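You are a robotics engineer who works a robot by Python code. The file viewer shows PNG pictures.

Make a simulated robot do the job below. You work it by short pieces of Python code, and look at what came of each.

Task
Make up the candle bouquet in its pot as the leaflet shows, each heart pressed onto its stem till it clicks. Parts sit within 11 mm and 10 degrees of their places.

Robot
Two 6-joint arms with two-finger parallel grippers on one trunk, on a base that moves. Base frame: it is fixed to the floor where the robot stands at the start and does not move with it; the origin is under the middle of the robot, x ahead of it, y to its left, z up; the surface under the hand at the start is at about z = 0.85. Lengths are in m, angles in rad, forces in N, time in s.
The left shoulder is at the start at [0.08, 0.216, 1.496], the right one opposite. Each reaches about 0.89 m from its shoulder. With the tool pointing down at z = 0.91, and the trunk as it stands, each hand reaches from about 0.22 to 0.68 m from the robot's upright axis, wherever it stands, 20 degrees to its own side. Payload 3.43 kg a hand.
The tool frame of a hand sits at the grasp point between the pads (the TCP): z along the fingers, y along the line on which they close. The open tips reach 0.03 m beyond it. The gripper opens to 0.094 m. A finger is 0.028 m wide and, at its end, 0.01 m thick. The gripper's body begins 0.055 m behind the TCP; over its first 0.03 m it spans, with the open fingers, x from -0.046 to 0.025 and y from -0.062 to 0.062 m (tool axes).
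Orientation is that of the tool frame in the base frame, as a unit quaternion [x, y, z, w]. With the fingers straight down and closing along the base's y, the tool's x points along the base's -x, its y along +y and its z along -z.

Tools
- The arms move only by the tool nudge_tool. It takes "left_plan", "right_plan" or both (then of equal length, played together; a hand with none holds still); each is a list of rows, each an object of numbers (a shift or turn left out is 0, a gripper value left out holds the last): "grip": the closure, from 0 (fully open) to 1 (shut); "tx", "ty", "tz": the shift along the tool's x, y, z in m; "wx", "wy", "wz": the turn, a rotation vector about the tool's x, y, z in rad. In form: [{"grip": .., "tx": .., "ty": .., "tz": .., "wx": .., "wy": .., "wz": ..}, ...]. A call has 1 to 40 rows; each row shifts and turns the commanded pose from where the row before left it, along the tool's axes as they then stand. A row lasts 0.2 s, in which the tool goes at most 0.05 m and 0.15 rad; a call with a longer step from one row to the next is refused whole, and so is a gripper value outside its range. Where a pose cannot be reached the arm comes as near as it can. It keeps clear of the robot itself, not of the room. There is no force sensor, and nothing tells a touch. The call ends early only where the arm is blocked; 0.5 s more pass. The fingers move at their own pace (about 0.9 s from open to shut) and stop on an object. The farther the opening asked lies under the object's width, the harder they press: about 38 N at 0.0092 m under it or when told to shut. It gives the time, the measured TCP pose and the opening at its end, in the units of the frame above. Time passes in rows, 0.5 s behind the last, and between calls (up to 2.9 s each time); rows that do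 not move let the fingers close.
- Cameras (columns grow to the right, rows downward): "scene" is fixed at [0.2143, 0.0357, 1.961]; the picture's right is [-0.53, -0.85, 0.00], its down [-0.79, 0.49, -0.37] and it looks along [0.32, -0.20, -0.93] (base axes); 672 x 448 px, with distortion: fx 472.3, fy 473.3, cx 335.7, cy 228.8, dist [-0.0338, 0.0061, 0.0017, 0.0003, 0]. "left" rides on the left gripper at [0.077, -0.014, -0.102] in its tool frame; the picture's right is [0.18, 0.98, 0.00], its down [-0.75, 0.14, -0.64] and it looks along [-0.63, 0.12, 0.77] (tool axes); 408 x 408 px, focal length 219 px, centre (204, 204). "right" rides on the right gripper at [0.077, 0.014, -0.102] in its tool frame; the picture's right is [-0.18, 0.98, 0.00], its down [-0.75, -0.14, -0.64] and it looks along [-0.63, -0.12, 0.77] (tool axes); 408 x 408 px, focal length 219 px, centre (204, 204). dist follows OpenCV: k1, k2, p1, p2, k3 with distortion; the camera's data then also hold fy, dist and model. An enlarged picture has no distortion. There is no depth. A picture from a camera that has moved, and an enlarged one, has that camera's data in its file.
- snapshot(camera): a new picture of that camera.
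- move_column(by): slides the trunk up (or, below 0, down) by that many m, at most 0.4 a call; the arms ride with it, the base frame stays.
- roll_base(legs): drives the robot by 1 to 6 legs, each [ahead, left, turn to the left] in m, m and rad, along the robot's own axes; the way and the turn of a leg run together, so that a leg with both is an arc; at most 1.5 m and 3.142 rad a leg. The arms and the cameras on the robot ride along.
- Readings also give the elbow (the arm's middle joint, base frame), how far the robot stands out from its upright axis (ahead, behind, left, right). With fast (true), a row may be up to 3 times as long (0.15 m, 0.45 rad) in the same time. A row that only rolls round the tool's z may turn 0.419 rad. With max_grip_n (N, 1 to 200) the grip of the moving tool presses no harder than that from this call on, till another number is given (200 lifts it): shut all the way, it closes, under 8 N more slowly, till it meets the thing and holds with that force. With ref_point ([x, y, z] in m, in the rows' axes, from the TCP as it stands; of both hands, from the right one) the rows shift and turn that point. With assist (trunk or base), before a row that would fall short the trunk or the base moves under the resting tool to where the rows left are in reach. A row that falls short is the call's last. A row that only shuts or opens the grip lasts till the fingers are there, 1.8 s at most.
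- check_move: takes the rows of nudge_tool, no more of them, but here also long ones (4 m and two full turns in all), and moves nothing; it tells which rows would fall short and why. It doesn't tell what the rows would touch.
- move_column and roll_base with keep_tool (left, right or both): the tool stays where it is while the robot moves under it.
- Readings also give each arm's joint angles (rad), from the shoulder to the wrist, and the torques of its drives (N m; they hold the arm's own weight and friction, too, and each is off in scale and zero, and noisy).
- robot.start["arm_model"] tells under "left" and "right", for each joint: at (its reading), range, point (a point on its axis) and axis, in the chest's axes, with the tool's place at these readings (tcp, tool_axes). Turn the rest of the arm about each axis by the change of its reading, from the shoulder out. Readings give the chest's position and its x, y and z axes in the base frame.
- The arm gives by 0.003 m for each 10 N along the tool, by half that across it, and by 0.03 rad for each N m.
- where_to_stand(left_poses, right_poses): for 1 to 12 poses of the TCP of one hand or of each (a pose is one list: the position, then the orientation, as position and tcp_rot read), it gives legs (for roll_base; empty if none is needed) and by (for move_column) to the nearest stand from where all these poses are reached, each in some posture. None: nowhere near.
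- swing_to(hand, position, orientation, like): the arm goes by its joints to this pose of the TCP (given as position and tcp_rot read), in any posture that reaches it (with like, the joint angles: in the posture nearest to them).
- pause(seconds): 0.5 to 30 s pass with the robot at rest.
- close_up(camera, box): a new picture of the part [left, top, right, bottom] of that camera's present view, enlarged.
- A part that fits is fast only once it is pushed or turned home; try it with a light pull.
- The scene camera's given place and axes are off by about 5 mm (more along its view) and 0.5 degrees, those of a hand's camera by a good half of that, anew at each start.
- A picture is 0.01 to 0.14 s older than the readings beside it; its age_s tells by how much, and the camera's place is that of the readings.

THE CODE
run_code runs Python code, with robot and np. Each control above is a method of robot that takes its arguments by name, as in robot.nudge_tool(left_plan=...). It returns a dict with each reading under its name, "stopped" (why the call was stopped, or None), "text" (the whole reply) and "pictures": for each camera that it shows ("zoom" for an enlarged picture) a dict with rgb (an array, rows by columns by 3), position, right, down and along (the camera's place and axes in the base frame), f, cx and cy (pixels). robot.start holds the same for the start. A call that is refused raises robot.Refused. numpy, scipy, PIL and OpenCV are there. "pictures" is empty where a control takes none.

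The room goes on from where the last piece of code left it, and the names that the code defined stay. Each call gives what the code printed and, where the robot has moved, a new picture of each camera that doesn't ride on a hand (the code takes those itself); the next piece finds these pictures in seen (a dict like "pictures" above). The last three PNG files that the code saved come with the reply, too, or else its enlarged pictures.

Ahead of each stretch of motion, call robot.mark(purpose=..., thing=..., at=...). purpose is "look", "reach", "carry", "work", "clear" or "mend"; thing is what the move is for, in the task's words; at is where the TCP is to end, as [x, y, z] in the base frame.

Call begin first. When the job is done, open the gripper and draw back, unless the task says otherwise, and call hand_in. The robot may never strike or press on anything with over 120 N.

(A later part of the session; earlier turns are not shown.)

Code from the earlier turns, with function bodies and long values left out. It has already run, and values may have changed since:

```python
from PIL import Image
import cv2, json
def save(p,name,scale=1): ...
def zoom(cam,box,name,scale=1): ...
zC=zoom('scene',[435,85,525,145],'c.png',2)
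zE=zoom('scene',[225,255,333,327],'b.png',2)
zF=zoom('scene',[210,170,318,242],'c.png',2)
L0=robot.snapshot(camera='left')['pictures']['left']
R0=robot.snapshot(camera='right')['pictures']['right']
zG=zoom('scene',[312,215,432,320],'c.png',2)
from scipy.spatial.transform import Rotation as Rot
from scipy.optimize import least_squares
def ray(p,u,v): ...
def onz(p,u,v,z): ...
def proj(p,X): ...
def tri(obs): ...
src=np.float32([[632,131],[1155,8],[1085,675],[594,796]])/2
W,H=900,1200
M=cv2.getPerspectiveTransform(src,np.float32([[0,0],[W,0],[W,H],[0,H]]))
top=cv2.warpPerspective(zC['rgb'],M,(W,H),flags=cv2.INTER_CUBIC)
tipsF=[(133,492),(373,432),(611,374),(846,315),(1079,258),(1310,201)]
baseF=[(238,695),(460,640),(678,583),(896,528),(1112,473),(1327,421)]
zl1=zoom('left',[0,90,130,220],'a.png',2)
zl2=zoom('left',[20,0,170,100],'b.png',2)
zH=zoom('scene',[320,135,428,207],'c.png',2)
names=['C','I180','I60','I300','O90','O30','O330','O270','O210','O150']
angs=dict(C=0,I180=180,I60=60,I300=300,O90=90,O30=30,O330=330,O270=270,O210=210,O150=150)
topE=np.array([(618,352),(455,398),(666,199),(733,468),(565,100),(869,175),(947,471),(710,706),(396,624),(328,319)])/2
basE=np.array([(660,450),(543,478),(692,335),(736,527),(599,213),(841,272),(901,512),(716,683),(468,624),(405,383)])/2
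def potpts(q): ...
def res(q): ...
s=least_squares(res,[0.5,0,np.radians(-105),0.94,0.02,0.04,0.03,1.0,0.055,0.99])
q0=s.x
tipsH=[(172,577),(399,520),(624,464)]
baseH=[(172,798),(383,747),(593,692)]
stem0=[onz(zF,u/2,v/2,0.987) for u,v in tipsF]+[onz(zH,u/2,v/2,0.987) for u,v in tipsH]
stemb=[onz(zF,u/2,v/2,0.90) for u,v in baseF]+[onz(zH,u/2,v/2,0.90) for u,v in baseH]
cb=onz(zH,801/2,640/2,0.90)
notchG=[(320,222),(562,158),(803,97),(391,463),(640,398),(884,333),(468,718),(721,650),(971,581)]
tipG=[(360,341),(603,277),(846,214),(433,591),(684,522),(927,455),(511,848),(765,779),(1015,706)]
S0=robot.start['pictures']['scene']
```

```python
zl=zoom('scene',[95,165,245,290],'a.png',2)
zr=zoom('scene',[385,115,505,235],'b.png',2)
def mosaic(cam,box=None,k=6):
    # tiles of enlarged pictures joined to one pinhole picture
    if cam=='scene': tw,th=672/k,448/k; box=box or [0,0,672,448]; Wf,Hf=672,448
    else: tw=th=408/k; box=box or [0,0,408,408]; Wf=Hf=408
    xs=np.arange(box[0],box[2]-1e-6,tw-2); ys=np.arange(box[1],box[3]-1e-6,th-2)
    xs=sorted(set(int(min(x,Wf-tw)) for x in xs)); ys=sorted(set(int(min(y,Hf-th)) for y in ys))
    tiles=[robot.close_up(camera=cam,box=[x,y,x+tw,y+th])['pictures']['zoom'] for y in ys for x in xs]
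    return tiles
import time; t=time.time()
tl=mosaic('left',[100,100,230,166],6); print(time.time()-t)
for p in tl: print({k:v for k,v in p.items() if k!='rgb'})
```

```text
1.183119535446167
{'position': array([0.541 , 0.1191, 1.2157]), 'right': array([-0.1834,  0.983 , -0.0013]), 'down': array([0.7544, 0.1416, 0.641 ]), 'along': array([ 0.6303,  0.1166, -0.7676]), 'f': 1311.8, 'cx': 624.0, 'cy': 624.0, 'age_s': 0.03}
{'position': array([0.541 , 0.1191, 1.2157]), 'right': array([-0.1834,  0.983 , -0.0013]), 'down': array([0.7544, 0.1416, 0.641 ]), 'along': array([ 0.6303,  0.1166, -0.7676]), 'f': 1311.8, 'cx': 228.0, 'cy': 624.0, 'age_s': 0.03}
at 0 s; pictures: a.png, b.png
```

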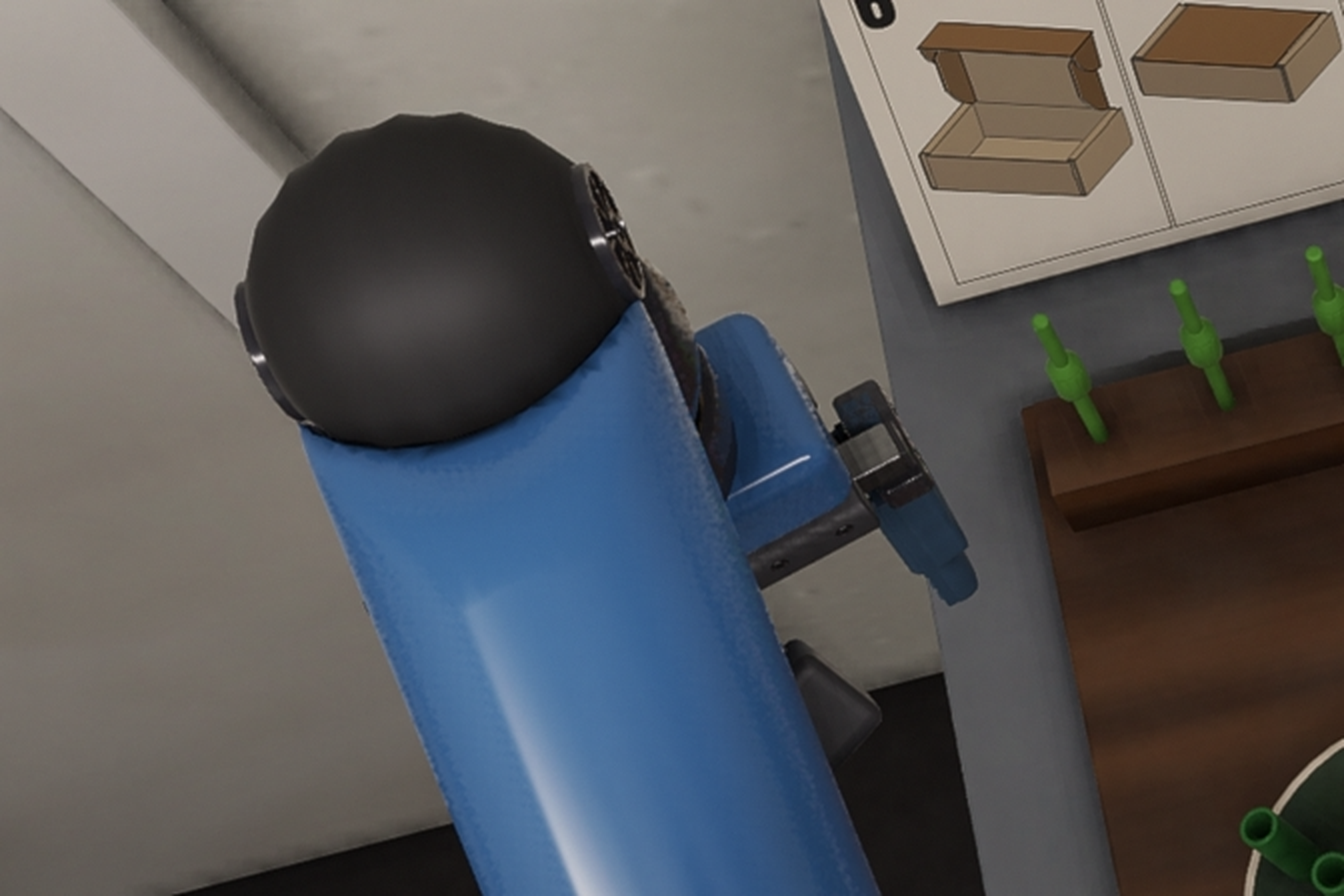

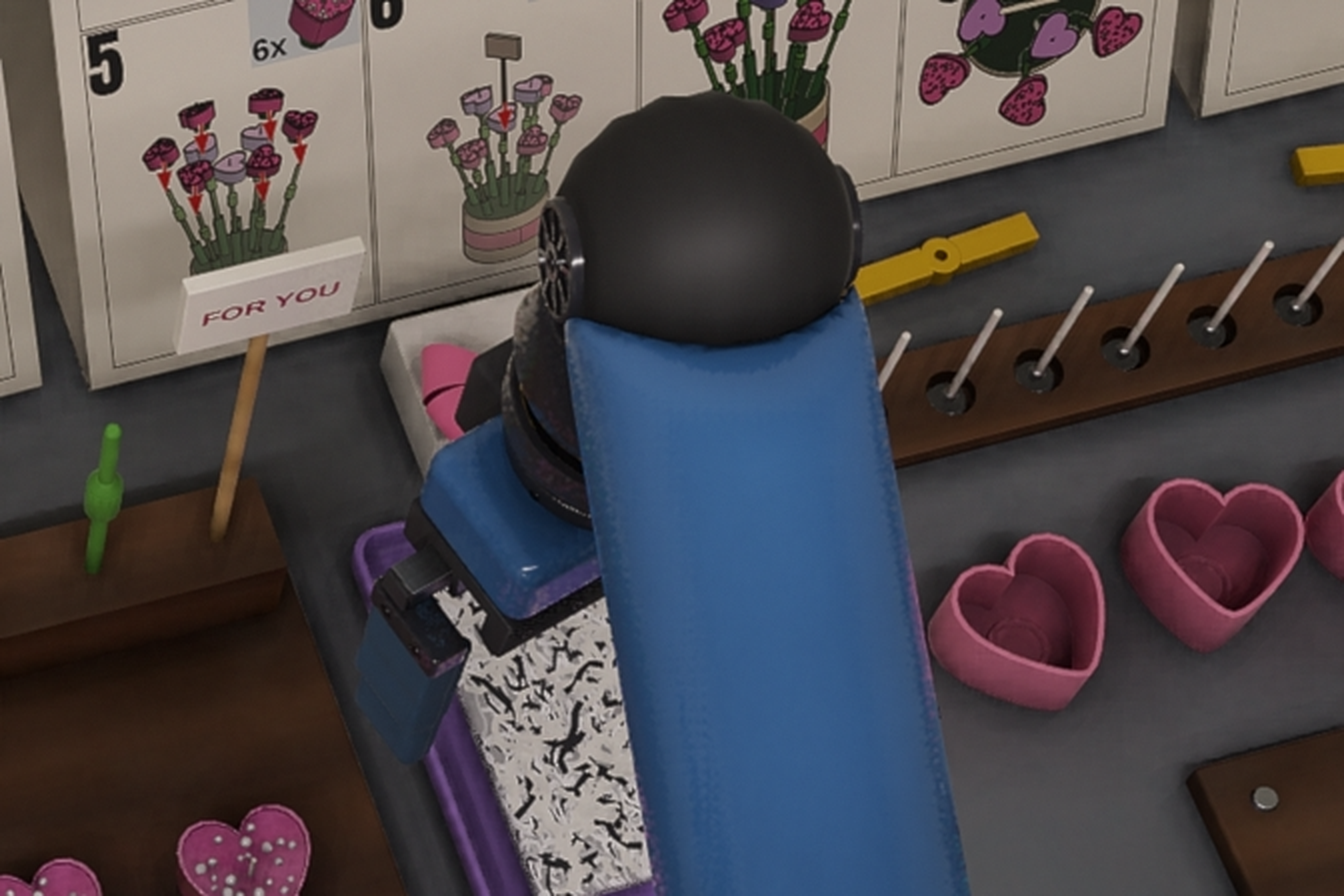

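```python
def mos(cam,box=None,k=6):
    if cam=='scene': Wf,Hf,c0=672,448,None
    else: Wf=Hf=408
    tw,th=Wf/k,Hf/k; box=box or [0,0,Wf,Hf]; box=[int(max(0,box[0])),int(max(0,box[1])),int(min(Wf,np.ceil(box[2]))),int(min(Hf,np.ceil(box[3])))]
    def starts(a,b,t,F):
        n=max(1,int(np.ceil((b-a-t)/(t-2)))+1)
        if n==1: return [int(np.clip((a+b-t)/2,0,F-t))]
        return [int(round(x)) for x in np.linspace(a,min(b,F)-t,n)]
    tiles=[robot.close_up(camera=cam,box=[x,y,x+tw,y+th])['pictures']['zoom'] for y in starts(box[1],box[3],th,Hf) for x in starts(box[0],box[2],tw,Wf)]
    cx=max(p['cx'] for p in tiles); cy=max(p['cy'] for p in tiles)
    off=[(int(round(cx-p['cx'])),int(round(cy-p['cy']))) for p in tiles]
    h,w=tiles[0]['rgb'].shape[:2]
    im=np.zeros((max(o[1] for o in off)+h,max(o[0] for o in off)+w,3),np.float32); wt=np.zeros(im.shape[:2]+(1,),np.float32)
    ww=np.minimum(np.minimum(np.arange(h),np.arange(h)[::-1])[:,None],np.minimum(np.arange(w),np.arange(w)[::-1])[None,:]).clip(0,12)[...,None]+0.01
    for p,(ox,oy) in zip(tiles,off):
        im[oy:oy+h,ox:ox+w]+=p['rgb']*ww; wt[oy:oy+h,ox:ox+w]+=ww
    out={k_:v for k_,v in tiles[0].items() if k_!='rgb'}; out.update(cx=cx,cy=cy,rgb=(im/np.maximum(wt,1e-6)).clip(0,255).astype(np.uint8),cam=cam)
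    return out
def show(p,name,box=None,scale=1,gain=1,pts=None,lines=None,grid=None):
    im=p['rgb'] if isinstance(p,dict) else p
    if box is None: box=[0,0,im.shape[1],im.shape[0]]
    box=[int(max(0,box[0])),int(max(0,box[1])),int(min(im.shape[1],box[2])),int(min(im.shape[0],box[3]))]
    im=im[box[1]:box[3],box[0]:box[2]]
    im=cv2.resize(im,None,fx=scale,fy=scale,interpolation=cv2.INTER_CUBIC if scale>1 else cv2.INTER_AREA)
    im=np.ascontiguousarray((255*(im/255.)**(1/gain)).astype(np.uint8))
    f=lambda q:tuple(int(round(t*16)) for t in ((q[0]-box[0])*scale-0.5,(q[1]-box[1])*scale-0.5))
    if grid:
        for x in range(-(-box[0]//grid)*grid,box[2],grid):
            X=int((x-box[0])*scale); cv2.line(im,(X,0),(X,8),(255,255,0),1); cv2.putText(im,str(x),(X+2,20),0,0.4,(255,255,0),1)
        for y in range(-(-box[1]//grid)*grid,box[3],grid):
            Y=int((y-box[1])*scale); cv2.line(im,(0,Y),(8,Y),(255,255,0),1); cv2.putText(im,str(y),(10,Y+4),0,0.4,(255,255,0),1)
    for q in (pts if pts is not None else []):
        if np.all(np.abs(q)<2e4): cv2.circle(im,f(q),20,(255,0,0),-1,cv2.LINE_AA,4)
    for l in (lines or []):
        for a,b in zip(l[:-1],l[1:]):
            if np.all(np.abs(a)<2e4) and np.all(np.abs(b)<2e4): cv2.line(im,f(a),f(b),(255,255,0),1,cv2.LINE_AA,4)
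    Image.fromarray(im).save(name)
ML0=mos('left',[0,0,408,320]); MR0=mos('right',[0,0,408,330])
MS0=mos('scene',[205,130,430,335])
print(ML0['rgb'].shape,MS0['rgb'].shape,MS0['f'],MS0['cx'],MS0['cy'])
show(ML0,'a.png',scale=0.6,gain=1.3,grid=200); show(MR0,'b.png',scale=0.6,grid=200); show(MS0,'c.png',gain=1.2,grid=100)
```

```text
(1920, 2448, 3) (1226, 1350, 3) 2816.9 783.7 591.9
at 0 s; pictures: a.png, b.png, c.png
```

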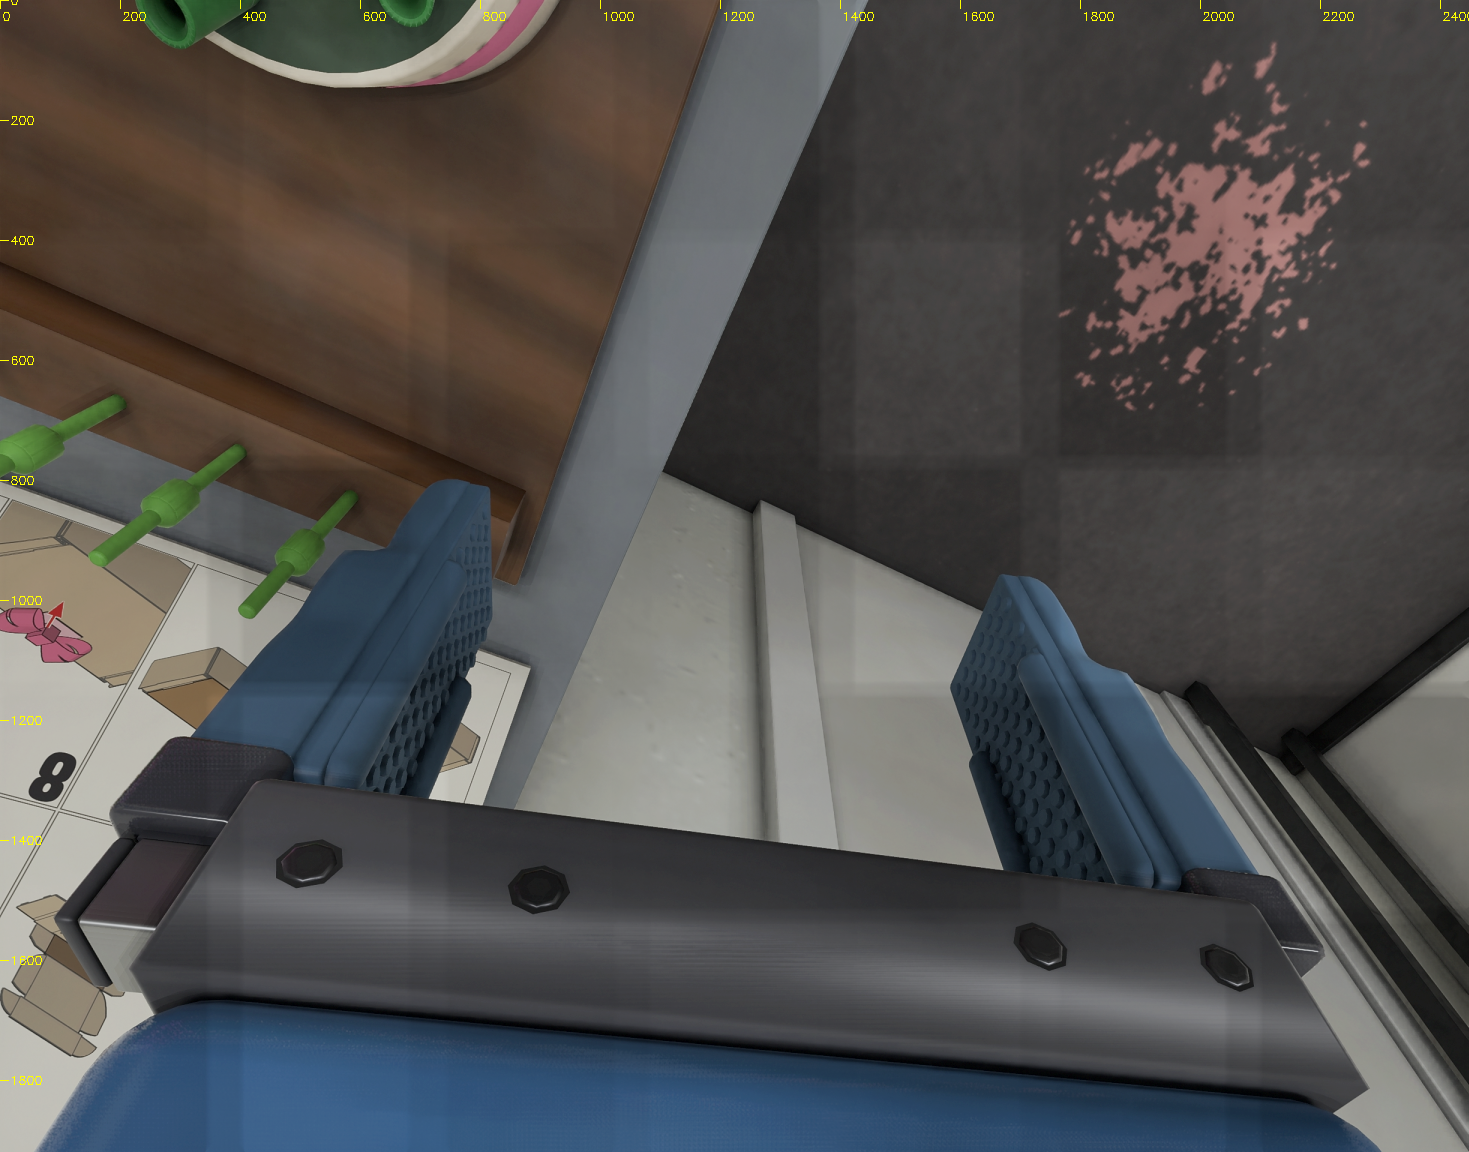

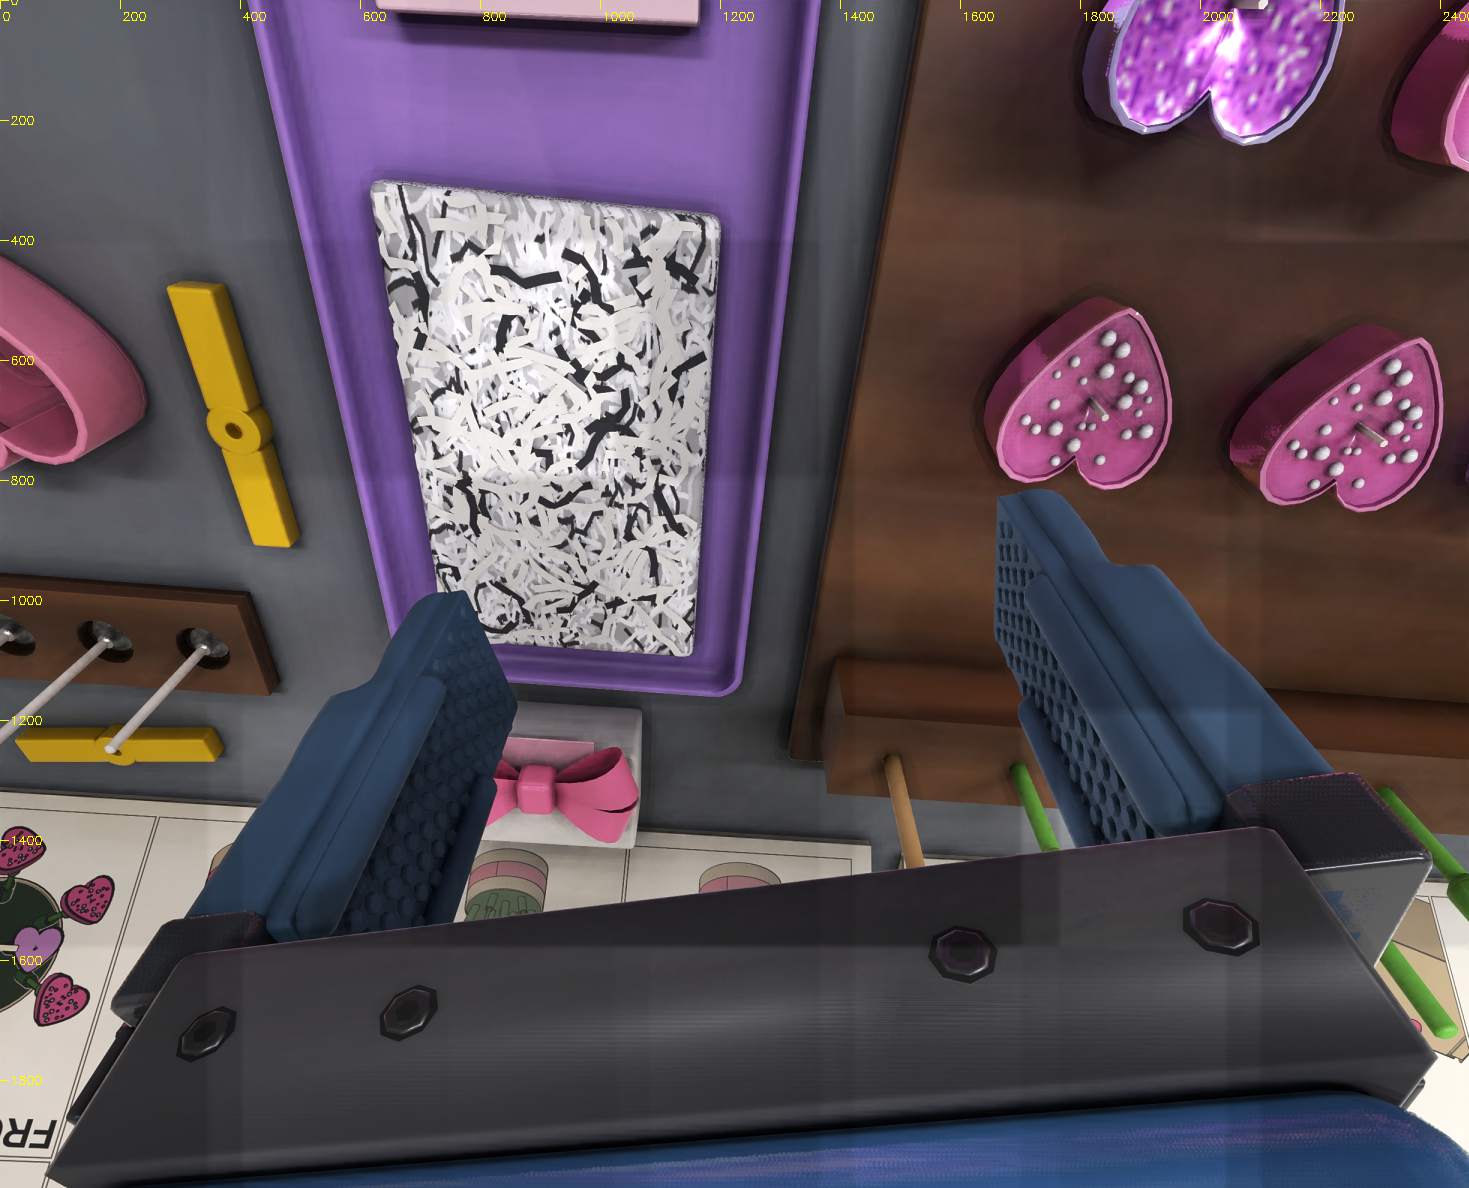

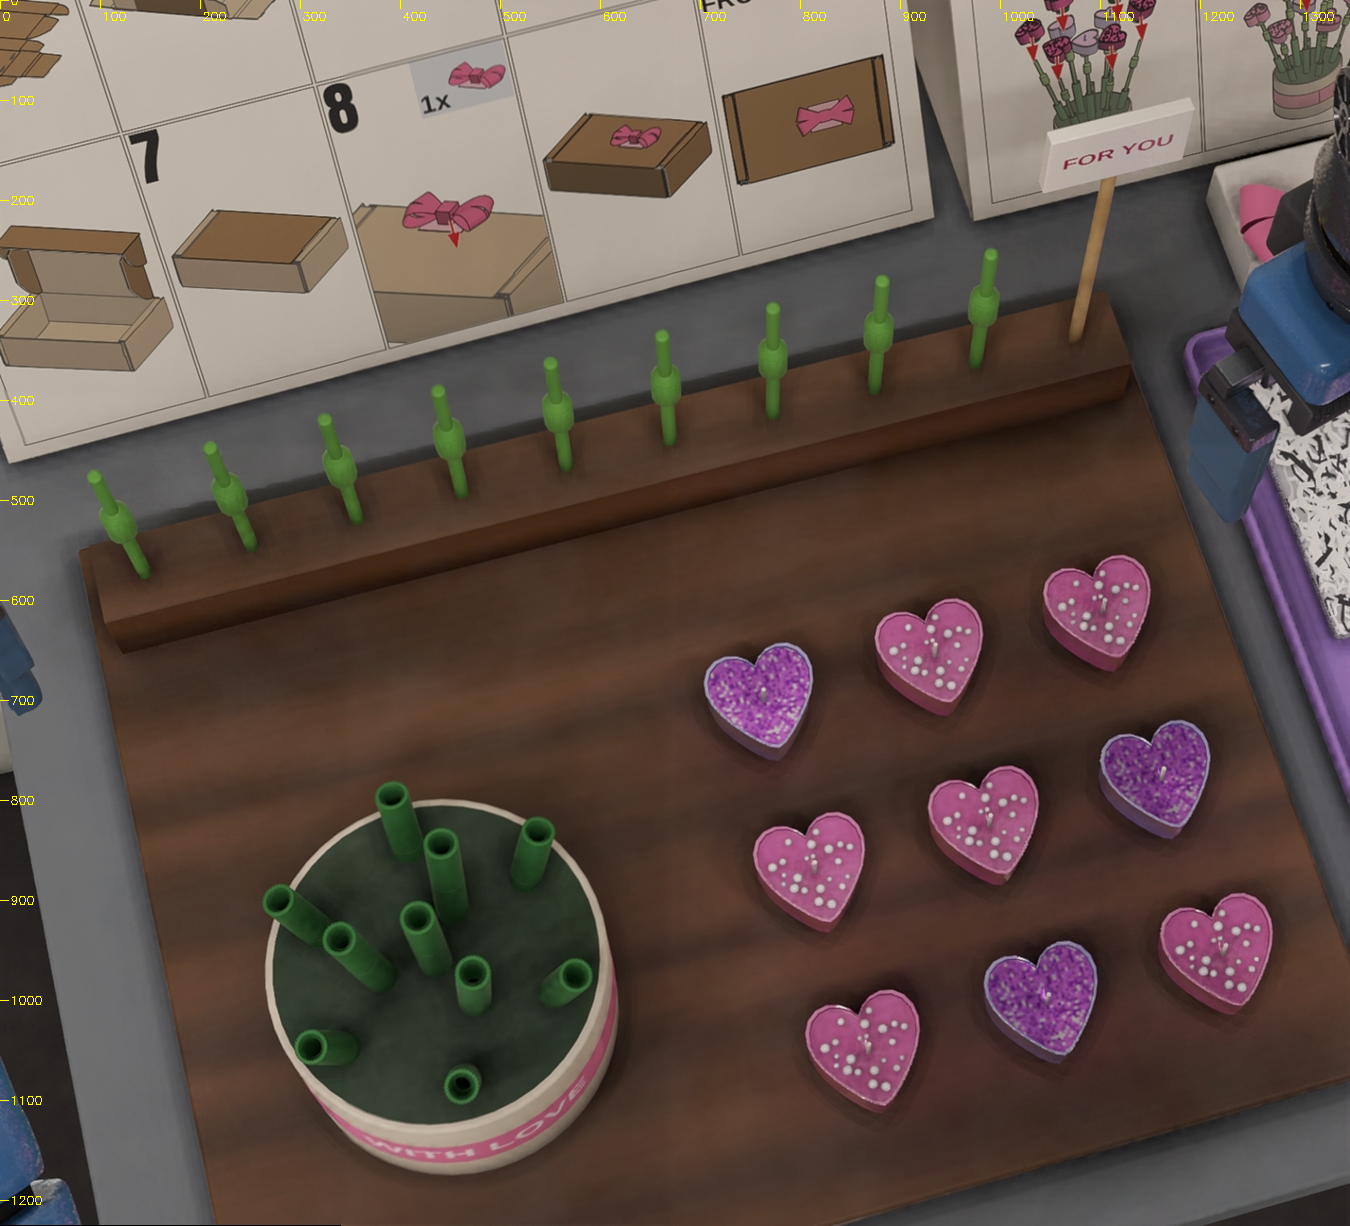

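```python
def camtool(cam):
    s=1 if cam=='left' else -1
    al=np.array([-0.077,s*0.014,0.102-0.008]); 
    return None
def Rq(q): return Rot.from_quat(q).as_matrix()
for cam,M in (('left',ML0),('right',MR0)):
    Rt=Rq(robot.start[cam+'_tcp_rot']); pt=np.array(robot.start[cam+'_position'])
    print(cam,Rt.T@(M['position']-pt),Rt.T@M['right'],Rt.T@M['down'],Rt.T@M['along'])
def nomcam(cam):
    s=1 if cam=='left' else -1
    al=np.array([-0.631,s*0.1175,0.7668]); al/=np.linalg.norm(al)
    ri=np.array([s*al[1]*s,-al[0],0]); ri/=np.linalg.norm(ri)
    dn=np.cross(al,ri)
    return np.array([0.077,-s*0.014,-0.102]),np.c_[ri,dn,al]
def withpose(M,p,R):
    o=dict(M); o.update(position=np.array(p),right=R[:,0],down=R[:,1],along=R[:,2]); return o
for cam,M,nm in (('left',ML0,'a.png'),('right',MR0,'b.png')):
    p,R=nomcam(cam); print(R.T); V=withpose(M,p,R)
    ls=[proj(V,np.array([[0.014,y,-0.03],[0.014,y,0.03],[-0.014,y,0.03],[-0.014,y,-0.03]])) for y in (-0.047,0.047)]
    ls+=[proj(V,np.array([[0.014,y,0],[-0.014,y,0]])) for y in (-0.047,0.047)]
    show(M,nm,box=[400,750,2100,1600],scale=1,gain=1.8,lines=ls,grid=100)
```

```text
left [ 0.0781 -0.0122 -0.1026] [0.1834 0.983  0.0013] [-0.7544  0.1416 -0.641 ] [-0.6303  0.1166  0.7676]
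right [ 0.0758  0.0149 -0.1032] [-0.1839  0.983  -0.0007] [-0.7518 -0.1411 -0.644 ] [-0.6332 -0.118   0.7649]
[[ 0.1831  0.9831  0.    ]
 [-0.7539  0.1404 -0.6419]
 [-0.631   0.1175  0.7668]]
[[-0.1831  0.9831  0.    ]
 [-0.7539 -0.1404 -0.6419]
 [-0.631  -0.1175  0.7668]]
at 0 s; pictures: a.png, b.png
```

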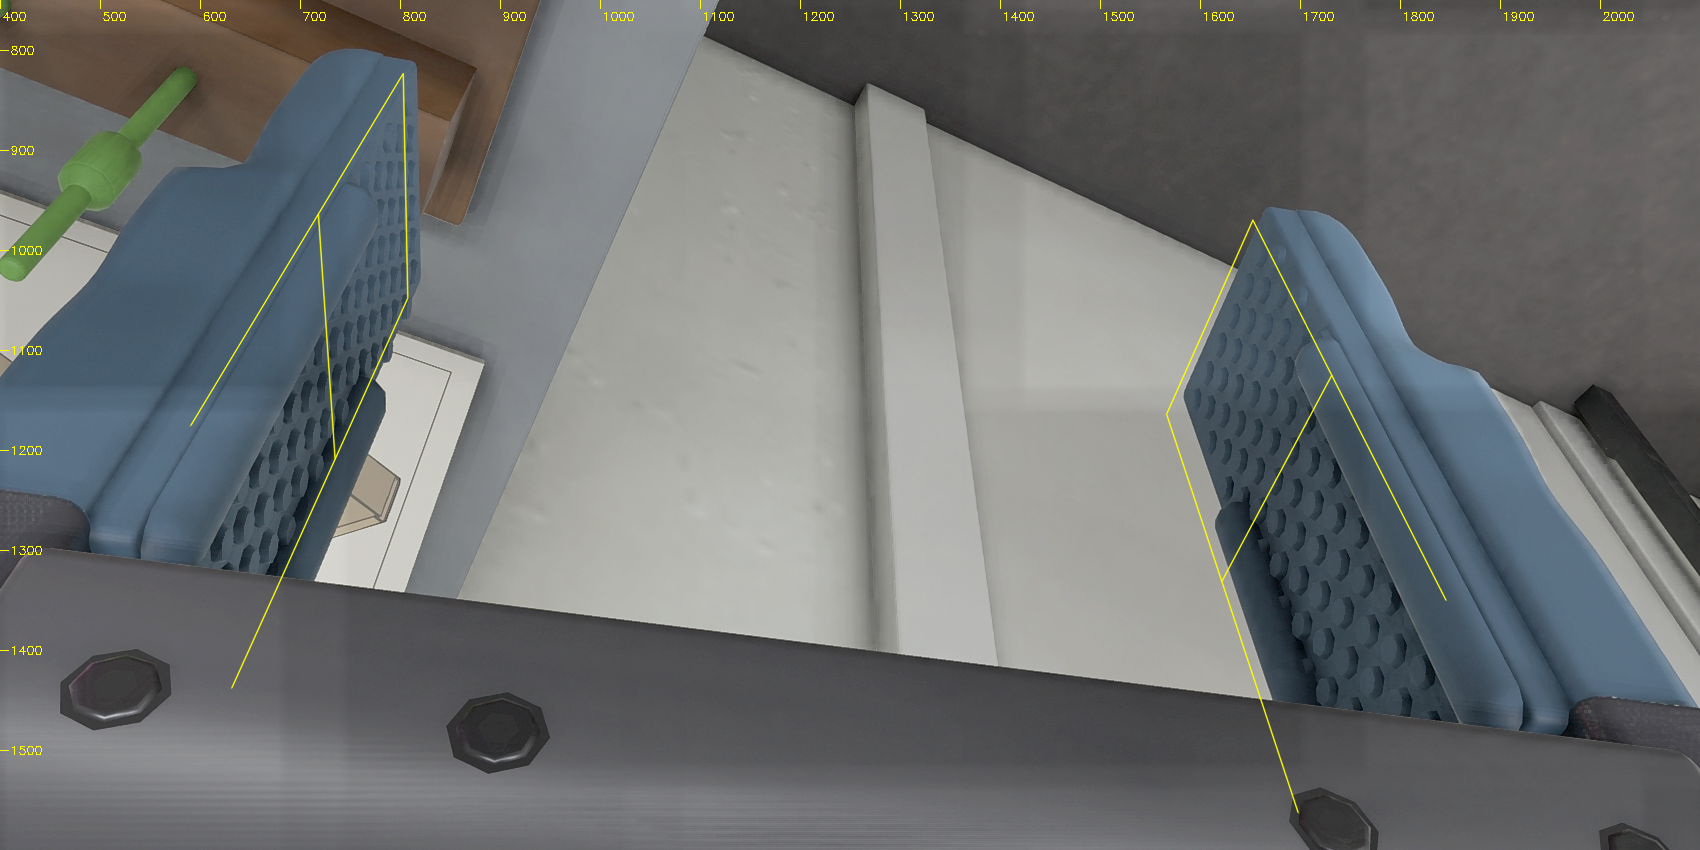

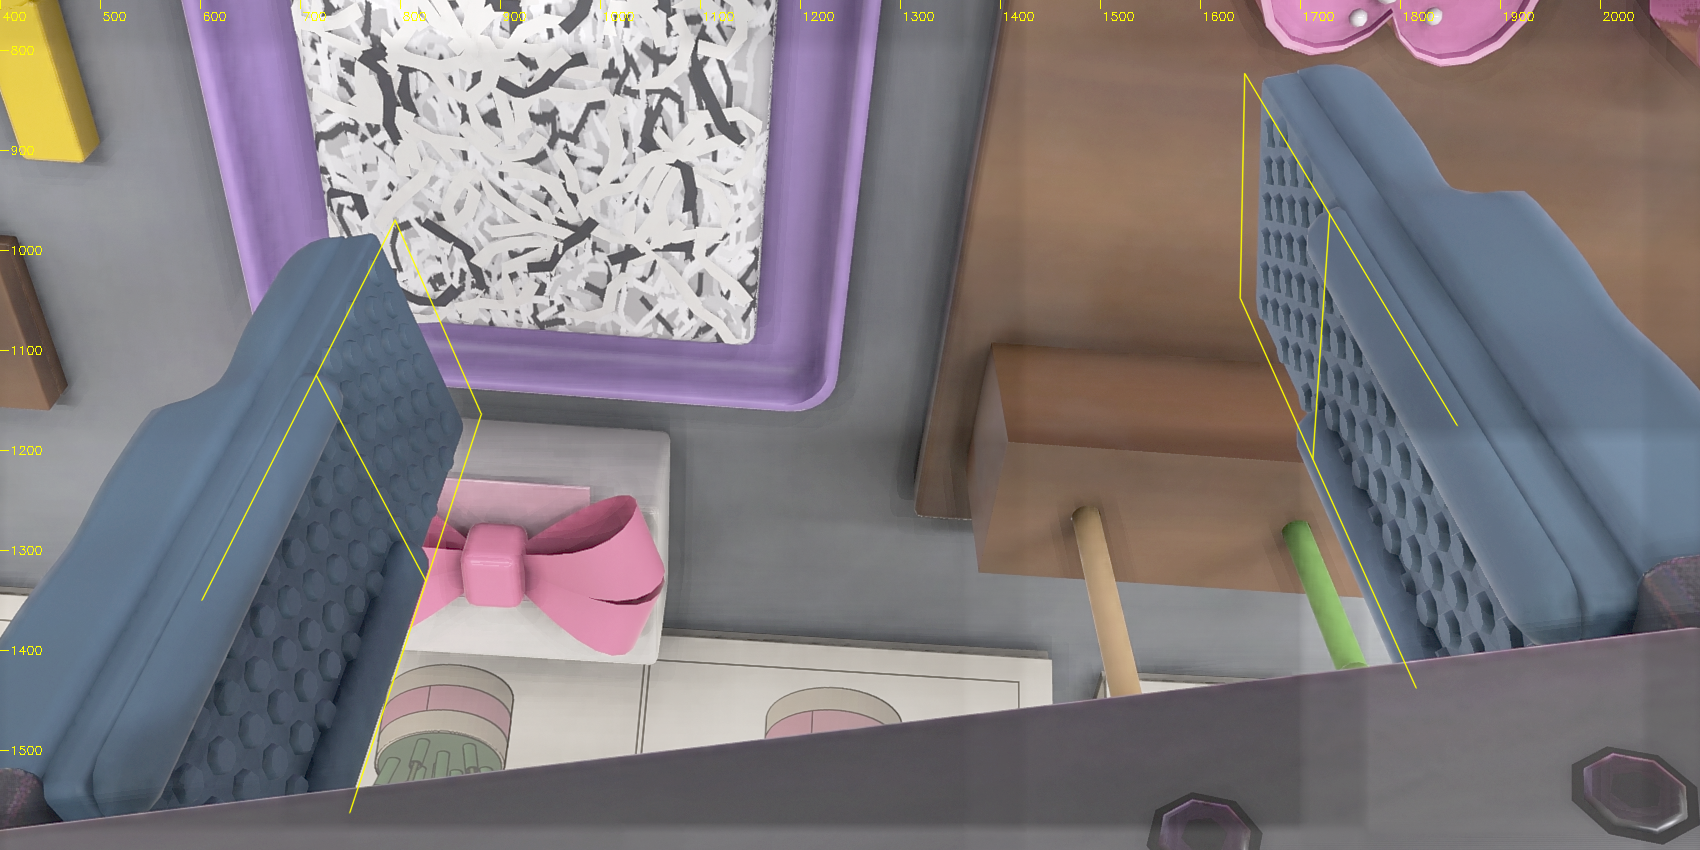

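```python
def Rx(a): c,s=np.cos(a),np.sin(a); return np.array([[1,0,0],[0,c,-s],[0,s,c]])
def Ry(a): c,s=np.cos(a),np.sin(a); return np.array([[c,0,s],[0,1,0],[-s,0,c]])
def Rz(a): c,s=np.cos(a),np.sin(a); return np.array([[c,-s,0],[s,c,0],[0,0,1]])
RD=np.diag([-1.,1,-1]); rad=np.radians; deg=np.degrees
def unit(v): v=np.asarray(v,float); return v/np.linalg.norm(v)
def armpar(arm):
    m=robot.start['arm_model'][arm]; P=np.array(m['point']); at=m['at']
    u=P[3]-P[1]; f=P[5]-P[3]
    return dict(S=P[1],l1=np.linalg.norm(u),l2=np.linalg.norm(f),o1=np.arctan2(np.hypot(*u[:2]),-u[2])-at[1],o2=np.arctan2(np.hypot(*f[:2]),-f[2])-at[1]-at[3],rng=np.array(m['range']),s=1 if arm=='left' else -1)
AP={a:armpar(a) for a in ('left','right')}; print(AP)
LW=0.205
def fk(arm,q,st=(0,0,0,1.4945)):
    A=AP[arm]; s=A['s']; Rb=Rz(st[2]); S=np.array([st[0],st[1],st[3]])+Rb@A['S']; R1=Rb@Rz(s*q[0])
    t1=q[1]+A['o1']; t2=q[1]+q[3]+A['o2']
    E=S+R1@np.array([np.sin(t1),0,-np.cos(t1)])*A['l1']; W=E+R1@np.array([np.sin(t2),0,-np.cos(t2)])*A['l2']
    R=R1@Ry(-q[1]-q[3])@Rz(s*q[4])@Ry(-q[5])@Rz(s*q[6])@RD
    return W+R[:,2]*LW,R,S,E,W
def ik(arm,p,R,st=(0,0,0,1.4945)):
    A=AP[arm]; s=A['s']; Rb=Rz(st[2]); S=np.array([st[0],st[1],st[3]])+Rb@A['S']
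    w=Rb.T@(p-R[:,2]*LW-S); psi=np.arctan2(w[1],w[0]); r=np.hypot(w[0],w[1]); D=np.linalg.norm(w)
    c=(D*D-A['l1']**2-A['l2']**2)/(2*A['l1']*A['l2'])
    if c>1: return None,-(D-A['l1']-A['l2'])*5-0.3
    e=np.arccos(max(c,-1)); t1=np.arctan2(r,-w[2])-np.arctan2(A['l2']*np.sin(e),A['l1']+A['l2']*np.cos(e))
    q2=t1-A['o1']; q4=t1+e-A['o2']-q2
    M=(Rb@Rz(psi)@Ry(-q2-q4)).T@R@RD
    b=np.arccos(np.clip(M[2,2],-1,1)); a5=np.arctan2(M[1,2],M[0,2]); a7=np.arctan2(M[2,1],-M[2,0])
    q=np.array([s*psi,q2,0,q4,s*a5,-b,s*a7]); g=A['rng']
    mg=np.minimum(q-g[:,0],g[:,1]-q); mg[2]=9; mg[3]=min(mg[3],(q4-0.25)); mg=min(mg.min(),b-0.25)
    return q,mg
for a in ('left','right'):
    q=robot.start['arm_model'][a]['at']; p,R,*_=fk(a,q); print(p,ik(a,p,R))
# gripper boxes (centre, half) in tool frame
def gboxes(w,arm):
    B=[]
    for s in (-1,1):
        B+=[([0,s*(w/2+0.005),0.0175],[0.014,0.005,0.0125]),([0,s*(w/2+0.008),-0.0175],[0.015,0.008,0.0225]),([0,s*(w/2+0.009),-0.05],[0.018,0.010,0.012])]
    B+=[([-0.0105,0,-0.07],[0.0355,0.058,0.015]),([-0.022,0,-0.115],[0.052,0.052,0.03]),([0,0,-0.19],[0.045,0.048,0.06])]
    B+=[([0.083,-AP[arm]['s']*0.015,-0.110],[0.026,0.026,0.026])]
    return np.array([b[0] for b in B]),np.array([b[1] for b in B])
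def segd(P,a,b):
    d=b-a; t=np.clip((P-a)@d/(d@d),0,1); return np.linalg.norm(P-a-t[:,None]*d,axis=1)
def clear(arm,p,R,w,OB,q=None,st=None,detail=False):
    C,H=gboxes(w,arm); X=(OB[:,:3]-p)@R
    d=np.abs(X[:,None,:]-C[None])-H[None]; d=np.linalg.norm(np.maximum(d,0),axis=2)+np.minimum(d.max(2),0)-OB[:,3:4]
    m=d.min()
    if detail: return d.min(0)
    if q is not None:
        _,_,S,E,W=fk(arm,q,st); m=min(m,(segd(OB[:,:3],E,W)-0.06-OB[:,3]).min(),(segd(OB[:,:3],S,E)-0.07-OB[:,3]).min())
    return m
def line_ob(a,b,r,step=0.006):
    n=int(np.linalg.norm(b-a)/step)+2; return np.c_[np.linspace(a,b,n),np.full(n,r)]
# heart outline (x toward tip), from the classic curve
tt=np.linspace(0,2*np.pi,24,endpoint=False)
HO=np.array([(0.0215,0),(0.017,0.007),(0.011,0.0135),(0.003,0.0195),(-0.005,0.0222),(-0.012,0.0215),(-0.018,0.017),(-0.0212,0.011),(-0.020,0.005),(-0.015,0)]); HO=np.r_[HO,HO[-2:0:-1]*[1,-1]]
def heart_ob(top,Rh):
    P=[np.c_[HO*k,np.full(len(HO),z)] for k,z in ((1,0),(1,-0.009),(1,-0.018),(0.5,0))]+[np.array([[0,0,0.005],[0,0,0.01]])]
    P=np.concatenate(P)@Rh.T+top; return np.c_[P,np.full(len(P),0.001)]
def stem_ob(bot,a,L=0.13):
    return np.r_[line_ob(bot,bot+a*L,0.003),line_ob(bot+a*(L-0.055),bot+a*(L-0.035),0.0065)]
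T0,B0=potpts(q0); YAW=q0[2]
TUBE={n:(T0[i],unit(T0[i]-B0[i])) for i,n in enumerate(names)}
def heartR(n,a=None,yaw=None):
    a=TUBE[n][1] if a is None else a; ph=(YAW if yaw is None else yaw)+rad(angs[n])-np.pi/2; x=np.array([np.cos(ph),np.sin(ph),0]); x=unit(x-a*(x@a)); return np.c_[x,np.cross(a,x),a]
def pot_ob():
    O=[line_ob(B0[i],T0[i],0.0063) for i in range(10)]
    O.append(np.array([[q0[0]+0.063*np.cos(t),q0[1]+0.063*np.sin(t),z,0.002] for t in tt for z in (0.946,0.90)])); return np.concatenate(O)
def bouquet_ob(stems,hearts):
    O=[pot_ob()]+[stem_ob(TUBE[n][0]-TUBE[n][1]*0.03,TUBE[n][1]) for n in stems]+[heart_ob(TUBE[n][0]+TUBE[n][1]*0.12,heartR(n)) for n in hearts]
    return np.concatenate(O)
INN=names[1:4]; OUT=names[4:]
def toolR(a,cam_az,beta):
    # a: part's up axis; camera side at azimuth cam_az; beta>0 leans the hand toward the camera side
    x=np.array([np.cos(cam_az),np.sin(cam_az),0]); x=unit(x-a*(x@a)); z=-a; return np.c_[x,np.cross(z,x),z]@Ry(-beta)
ZC=1.4945
def evalpose(arm,P,R,w,OB,st):
    mg=9;cl=9
    for p in P:
        q,m=ik(arm,p,R,st); mg=min(mg,m)
        if q is None or m<0: return mg,-1
    for p in P:
        q,m=ik(arm,p,R,st); cl=min(cl,clear(arm,p,R,w,OB,q,st))
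    return mg,cl
def stem_opts(n,arm,st,betas=(0,15,30,45,-15,-30),zg=0.016):
    T,a=TUBE[n]; OB=bouquet_ob([m for m in (INN if n in INN else INN+OUT) if m!=n],[] if n in INN else INN); out=[]
    for b in betas:
        for az in range(-180,180,15):
            R=toolR(a,rad(az),rad(b)); p=T+a*0.055-R[:,2]*zg
            mg,cl=evalpose(arm,[p,p+a*0.045],R,0.03,OB,st)
            if mg>0.03 and cl>0.003: out.append((b,az,round(mg,2),round(cl*1000)))
    return out
for n in INN+OUT:
    for arm in ('left','right'):
        o=stem_opts(n,arm,(0,0,0,ZC)); 
        print(n,round(deg(YAW)+angs[n]),arm,{b:[(x[1],x[3]) for x in o if x[0]==b][::2] for b in (0,15,30,45)})
```

```text
{'left': {'S': array([0.0796, 0.2157, 0.0002]), 'l1': np.float64(0.3642874277270628), 'l2': np.float64(0.3197596128343916), 'o1': np.float64(0.10196302448189876), 'o2': np.float64(-0.11560287837855965), 'rng': array([[-1.8675,  1.8675],
       [-1.1519,  2.1642],
       [ 0.    ,  0.    ],
       [ 0.0349,  2.5656],
       [-2.8623,  2.8623],
       [-2.0071,  2.0071],
       [-3.002 ,  3.002 ]]), 's': 1}, 'right': {'S': array([ 0.0796, -0.2155,  0.0002]), 'l1': np.float64(0.36428814144849675), 'l2': np.float64(0.319729182277752), 'o1': np.float64(0.10207514703848158), 'o2': np.float64(-0.11586098040843806), 'rng': array([[-1.8675,  1.8675],
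       [-1.1519,  2.1642],
       [ 0.    ,  0.    ],
       [ 0.0349,  2.5656],
       [-2.8623,  2.8623],
       [-2.0071,  2.0071],
       [-3.002 ,  3.002 ]]), 's': -1}}
[0.6187 0.1323 1.1126] (array([-0.1534,  0.6196,  0.    ,  1.3731,  0.    , -1.9926,  0.1534]), np.float64(0.01448999999999967))
[ 0.4996 -0.3962  0.9992] (array([ 0.4061,  0.2946,  0.    ,  1.5348, -0.0002, -1.8295, -0.4061]), np.float64(0.1776799999999994))
I180 74 left {0: [], 15: [(-180, 21), (150, 22)], 30: [(-180, 10), (-150, 11), (90, 21), (120, 25), (150, 21)], 45: [(-180, 6), (90, 22), (120, 25), (150, 20)]}
I180 74 right {0: [], 15: [(-150, 22)], 30: [(-180, 10), (-150, 11), (-120, 11), (-90, 11), (165, 17)], 45: [(-180, 6), (150, 20)]}
I60 -46 left {0: [], 15: [], 30: [(-180, 11), (-150, 11), (105, 13), (135, 8), (165, 13)], 45: [(-150, 7)]}
I60 -46 right {0: [], 15: [(-165, 25), (-135, 19)], 30: [(-180, 11), (-150, 11), (-120, 21), (-90, 25), (165, 13)], 45: [(-150, 7), (-120, 20), (-90, 25)]}
I300 194 left {0: [], 15: [(-180, 22), (120, 22), (150, 24)], 30: [(-180, 22), (-150, 21), (90, 11), (120, 21), (150, 25)], 45: [(-180, 22), (-150, 22), (90, 7), (120, 20), (150, 25)]}
I300 194 right {0: [], 15: [(-180, 22), (-150, 22), (-120, 24), (165, 21)], 30: [(-180, 22), (-150, 21), (-120, 25), (-90, 21), (150, 25)], 45: [(-180, 22), (-150, 22), (-120, 25), (-90, 20), (135, 25), (165, 22)]}
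O90 -16 left {0: [(-180, 10), (-150, 7)], 15: [], 30: [(60, 7)], 45: []}
O90 -16 right {0: [], 15: [(-30, 4)], 30: [(-60, 3)], 45: [(-75, 6)]}
O30 -76 left {0: [], 15: [], 30: [(-150, 11), (-120, 20)], 45: [(-135, 13)]}
O30 -76 right {0: [], 15: [(-120, 11), (-90, 20)], 30: [(-150, 11), (-120, 20), (-90, 26)], 45: [(-135, 13), (-105, 23), (-75, 21)]}
O330 224 left {0: [], 15: [(-150, 4)], 30: [(-180, 3), (-150, 17)], 45: [(-180, 9), (-150, 15), (165, 6)]}
O330 224 right {0: [(45, 9), (75, 10)], 15: [(-150, 4), (-120, 13), (-90, 8)], 30: [(-180, 3), (-150, 17), (-120, 27), (-90, 19), (-60, 7)], 45: [(-180, 9), (-150, 15), (-120, 26), (-90, 18), (165, 6)]}
O270 164 left {0: [(-60, 10), (-15, 15)], 15: [(-180, 5), (135, 18), (165, 15)], 30: [(-180, 16), (90, 11), (120, 20), (150, 26)], 45: [(-180, 15), (-150, 14), (105, 13), (135, 23), (165, 21)]}
O270 164 right {0: [], 15: [(-180, 5), (150, 20)], 30: [(-180, 16), (135, 25), (165, 22)], 45: [(-180, 15), (-150, 14), (135, 23), (165, 21)]}
O210 104 left {0: [], 15: [(90, 4), (120, 13), (150, 8)], 30: [(-180, 7), (90, 17), (120, 27), (150, 19)], 45: [(75, 12), (105, 21), (135, 23), (165, 13)]}
O210 104 right {0: [], 15: [], 30: [(-180, 7), (150, 19)], 45: [(135, 23), (165, 13)]}
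O150 44 left {0: [], 15: [], 30: [], 45: [(75, 12), (105, 5)]}
O150 44 right {0: [(-180, 10), (-150, 10), (-120, 5)], 15: [], 30: [], 45: []}
at 0 s; pictures: none, as the robot has not moved
```

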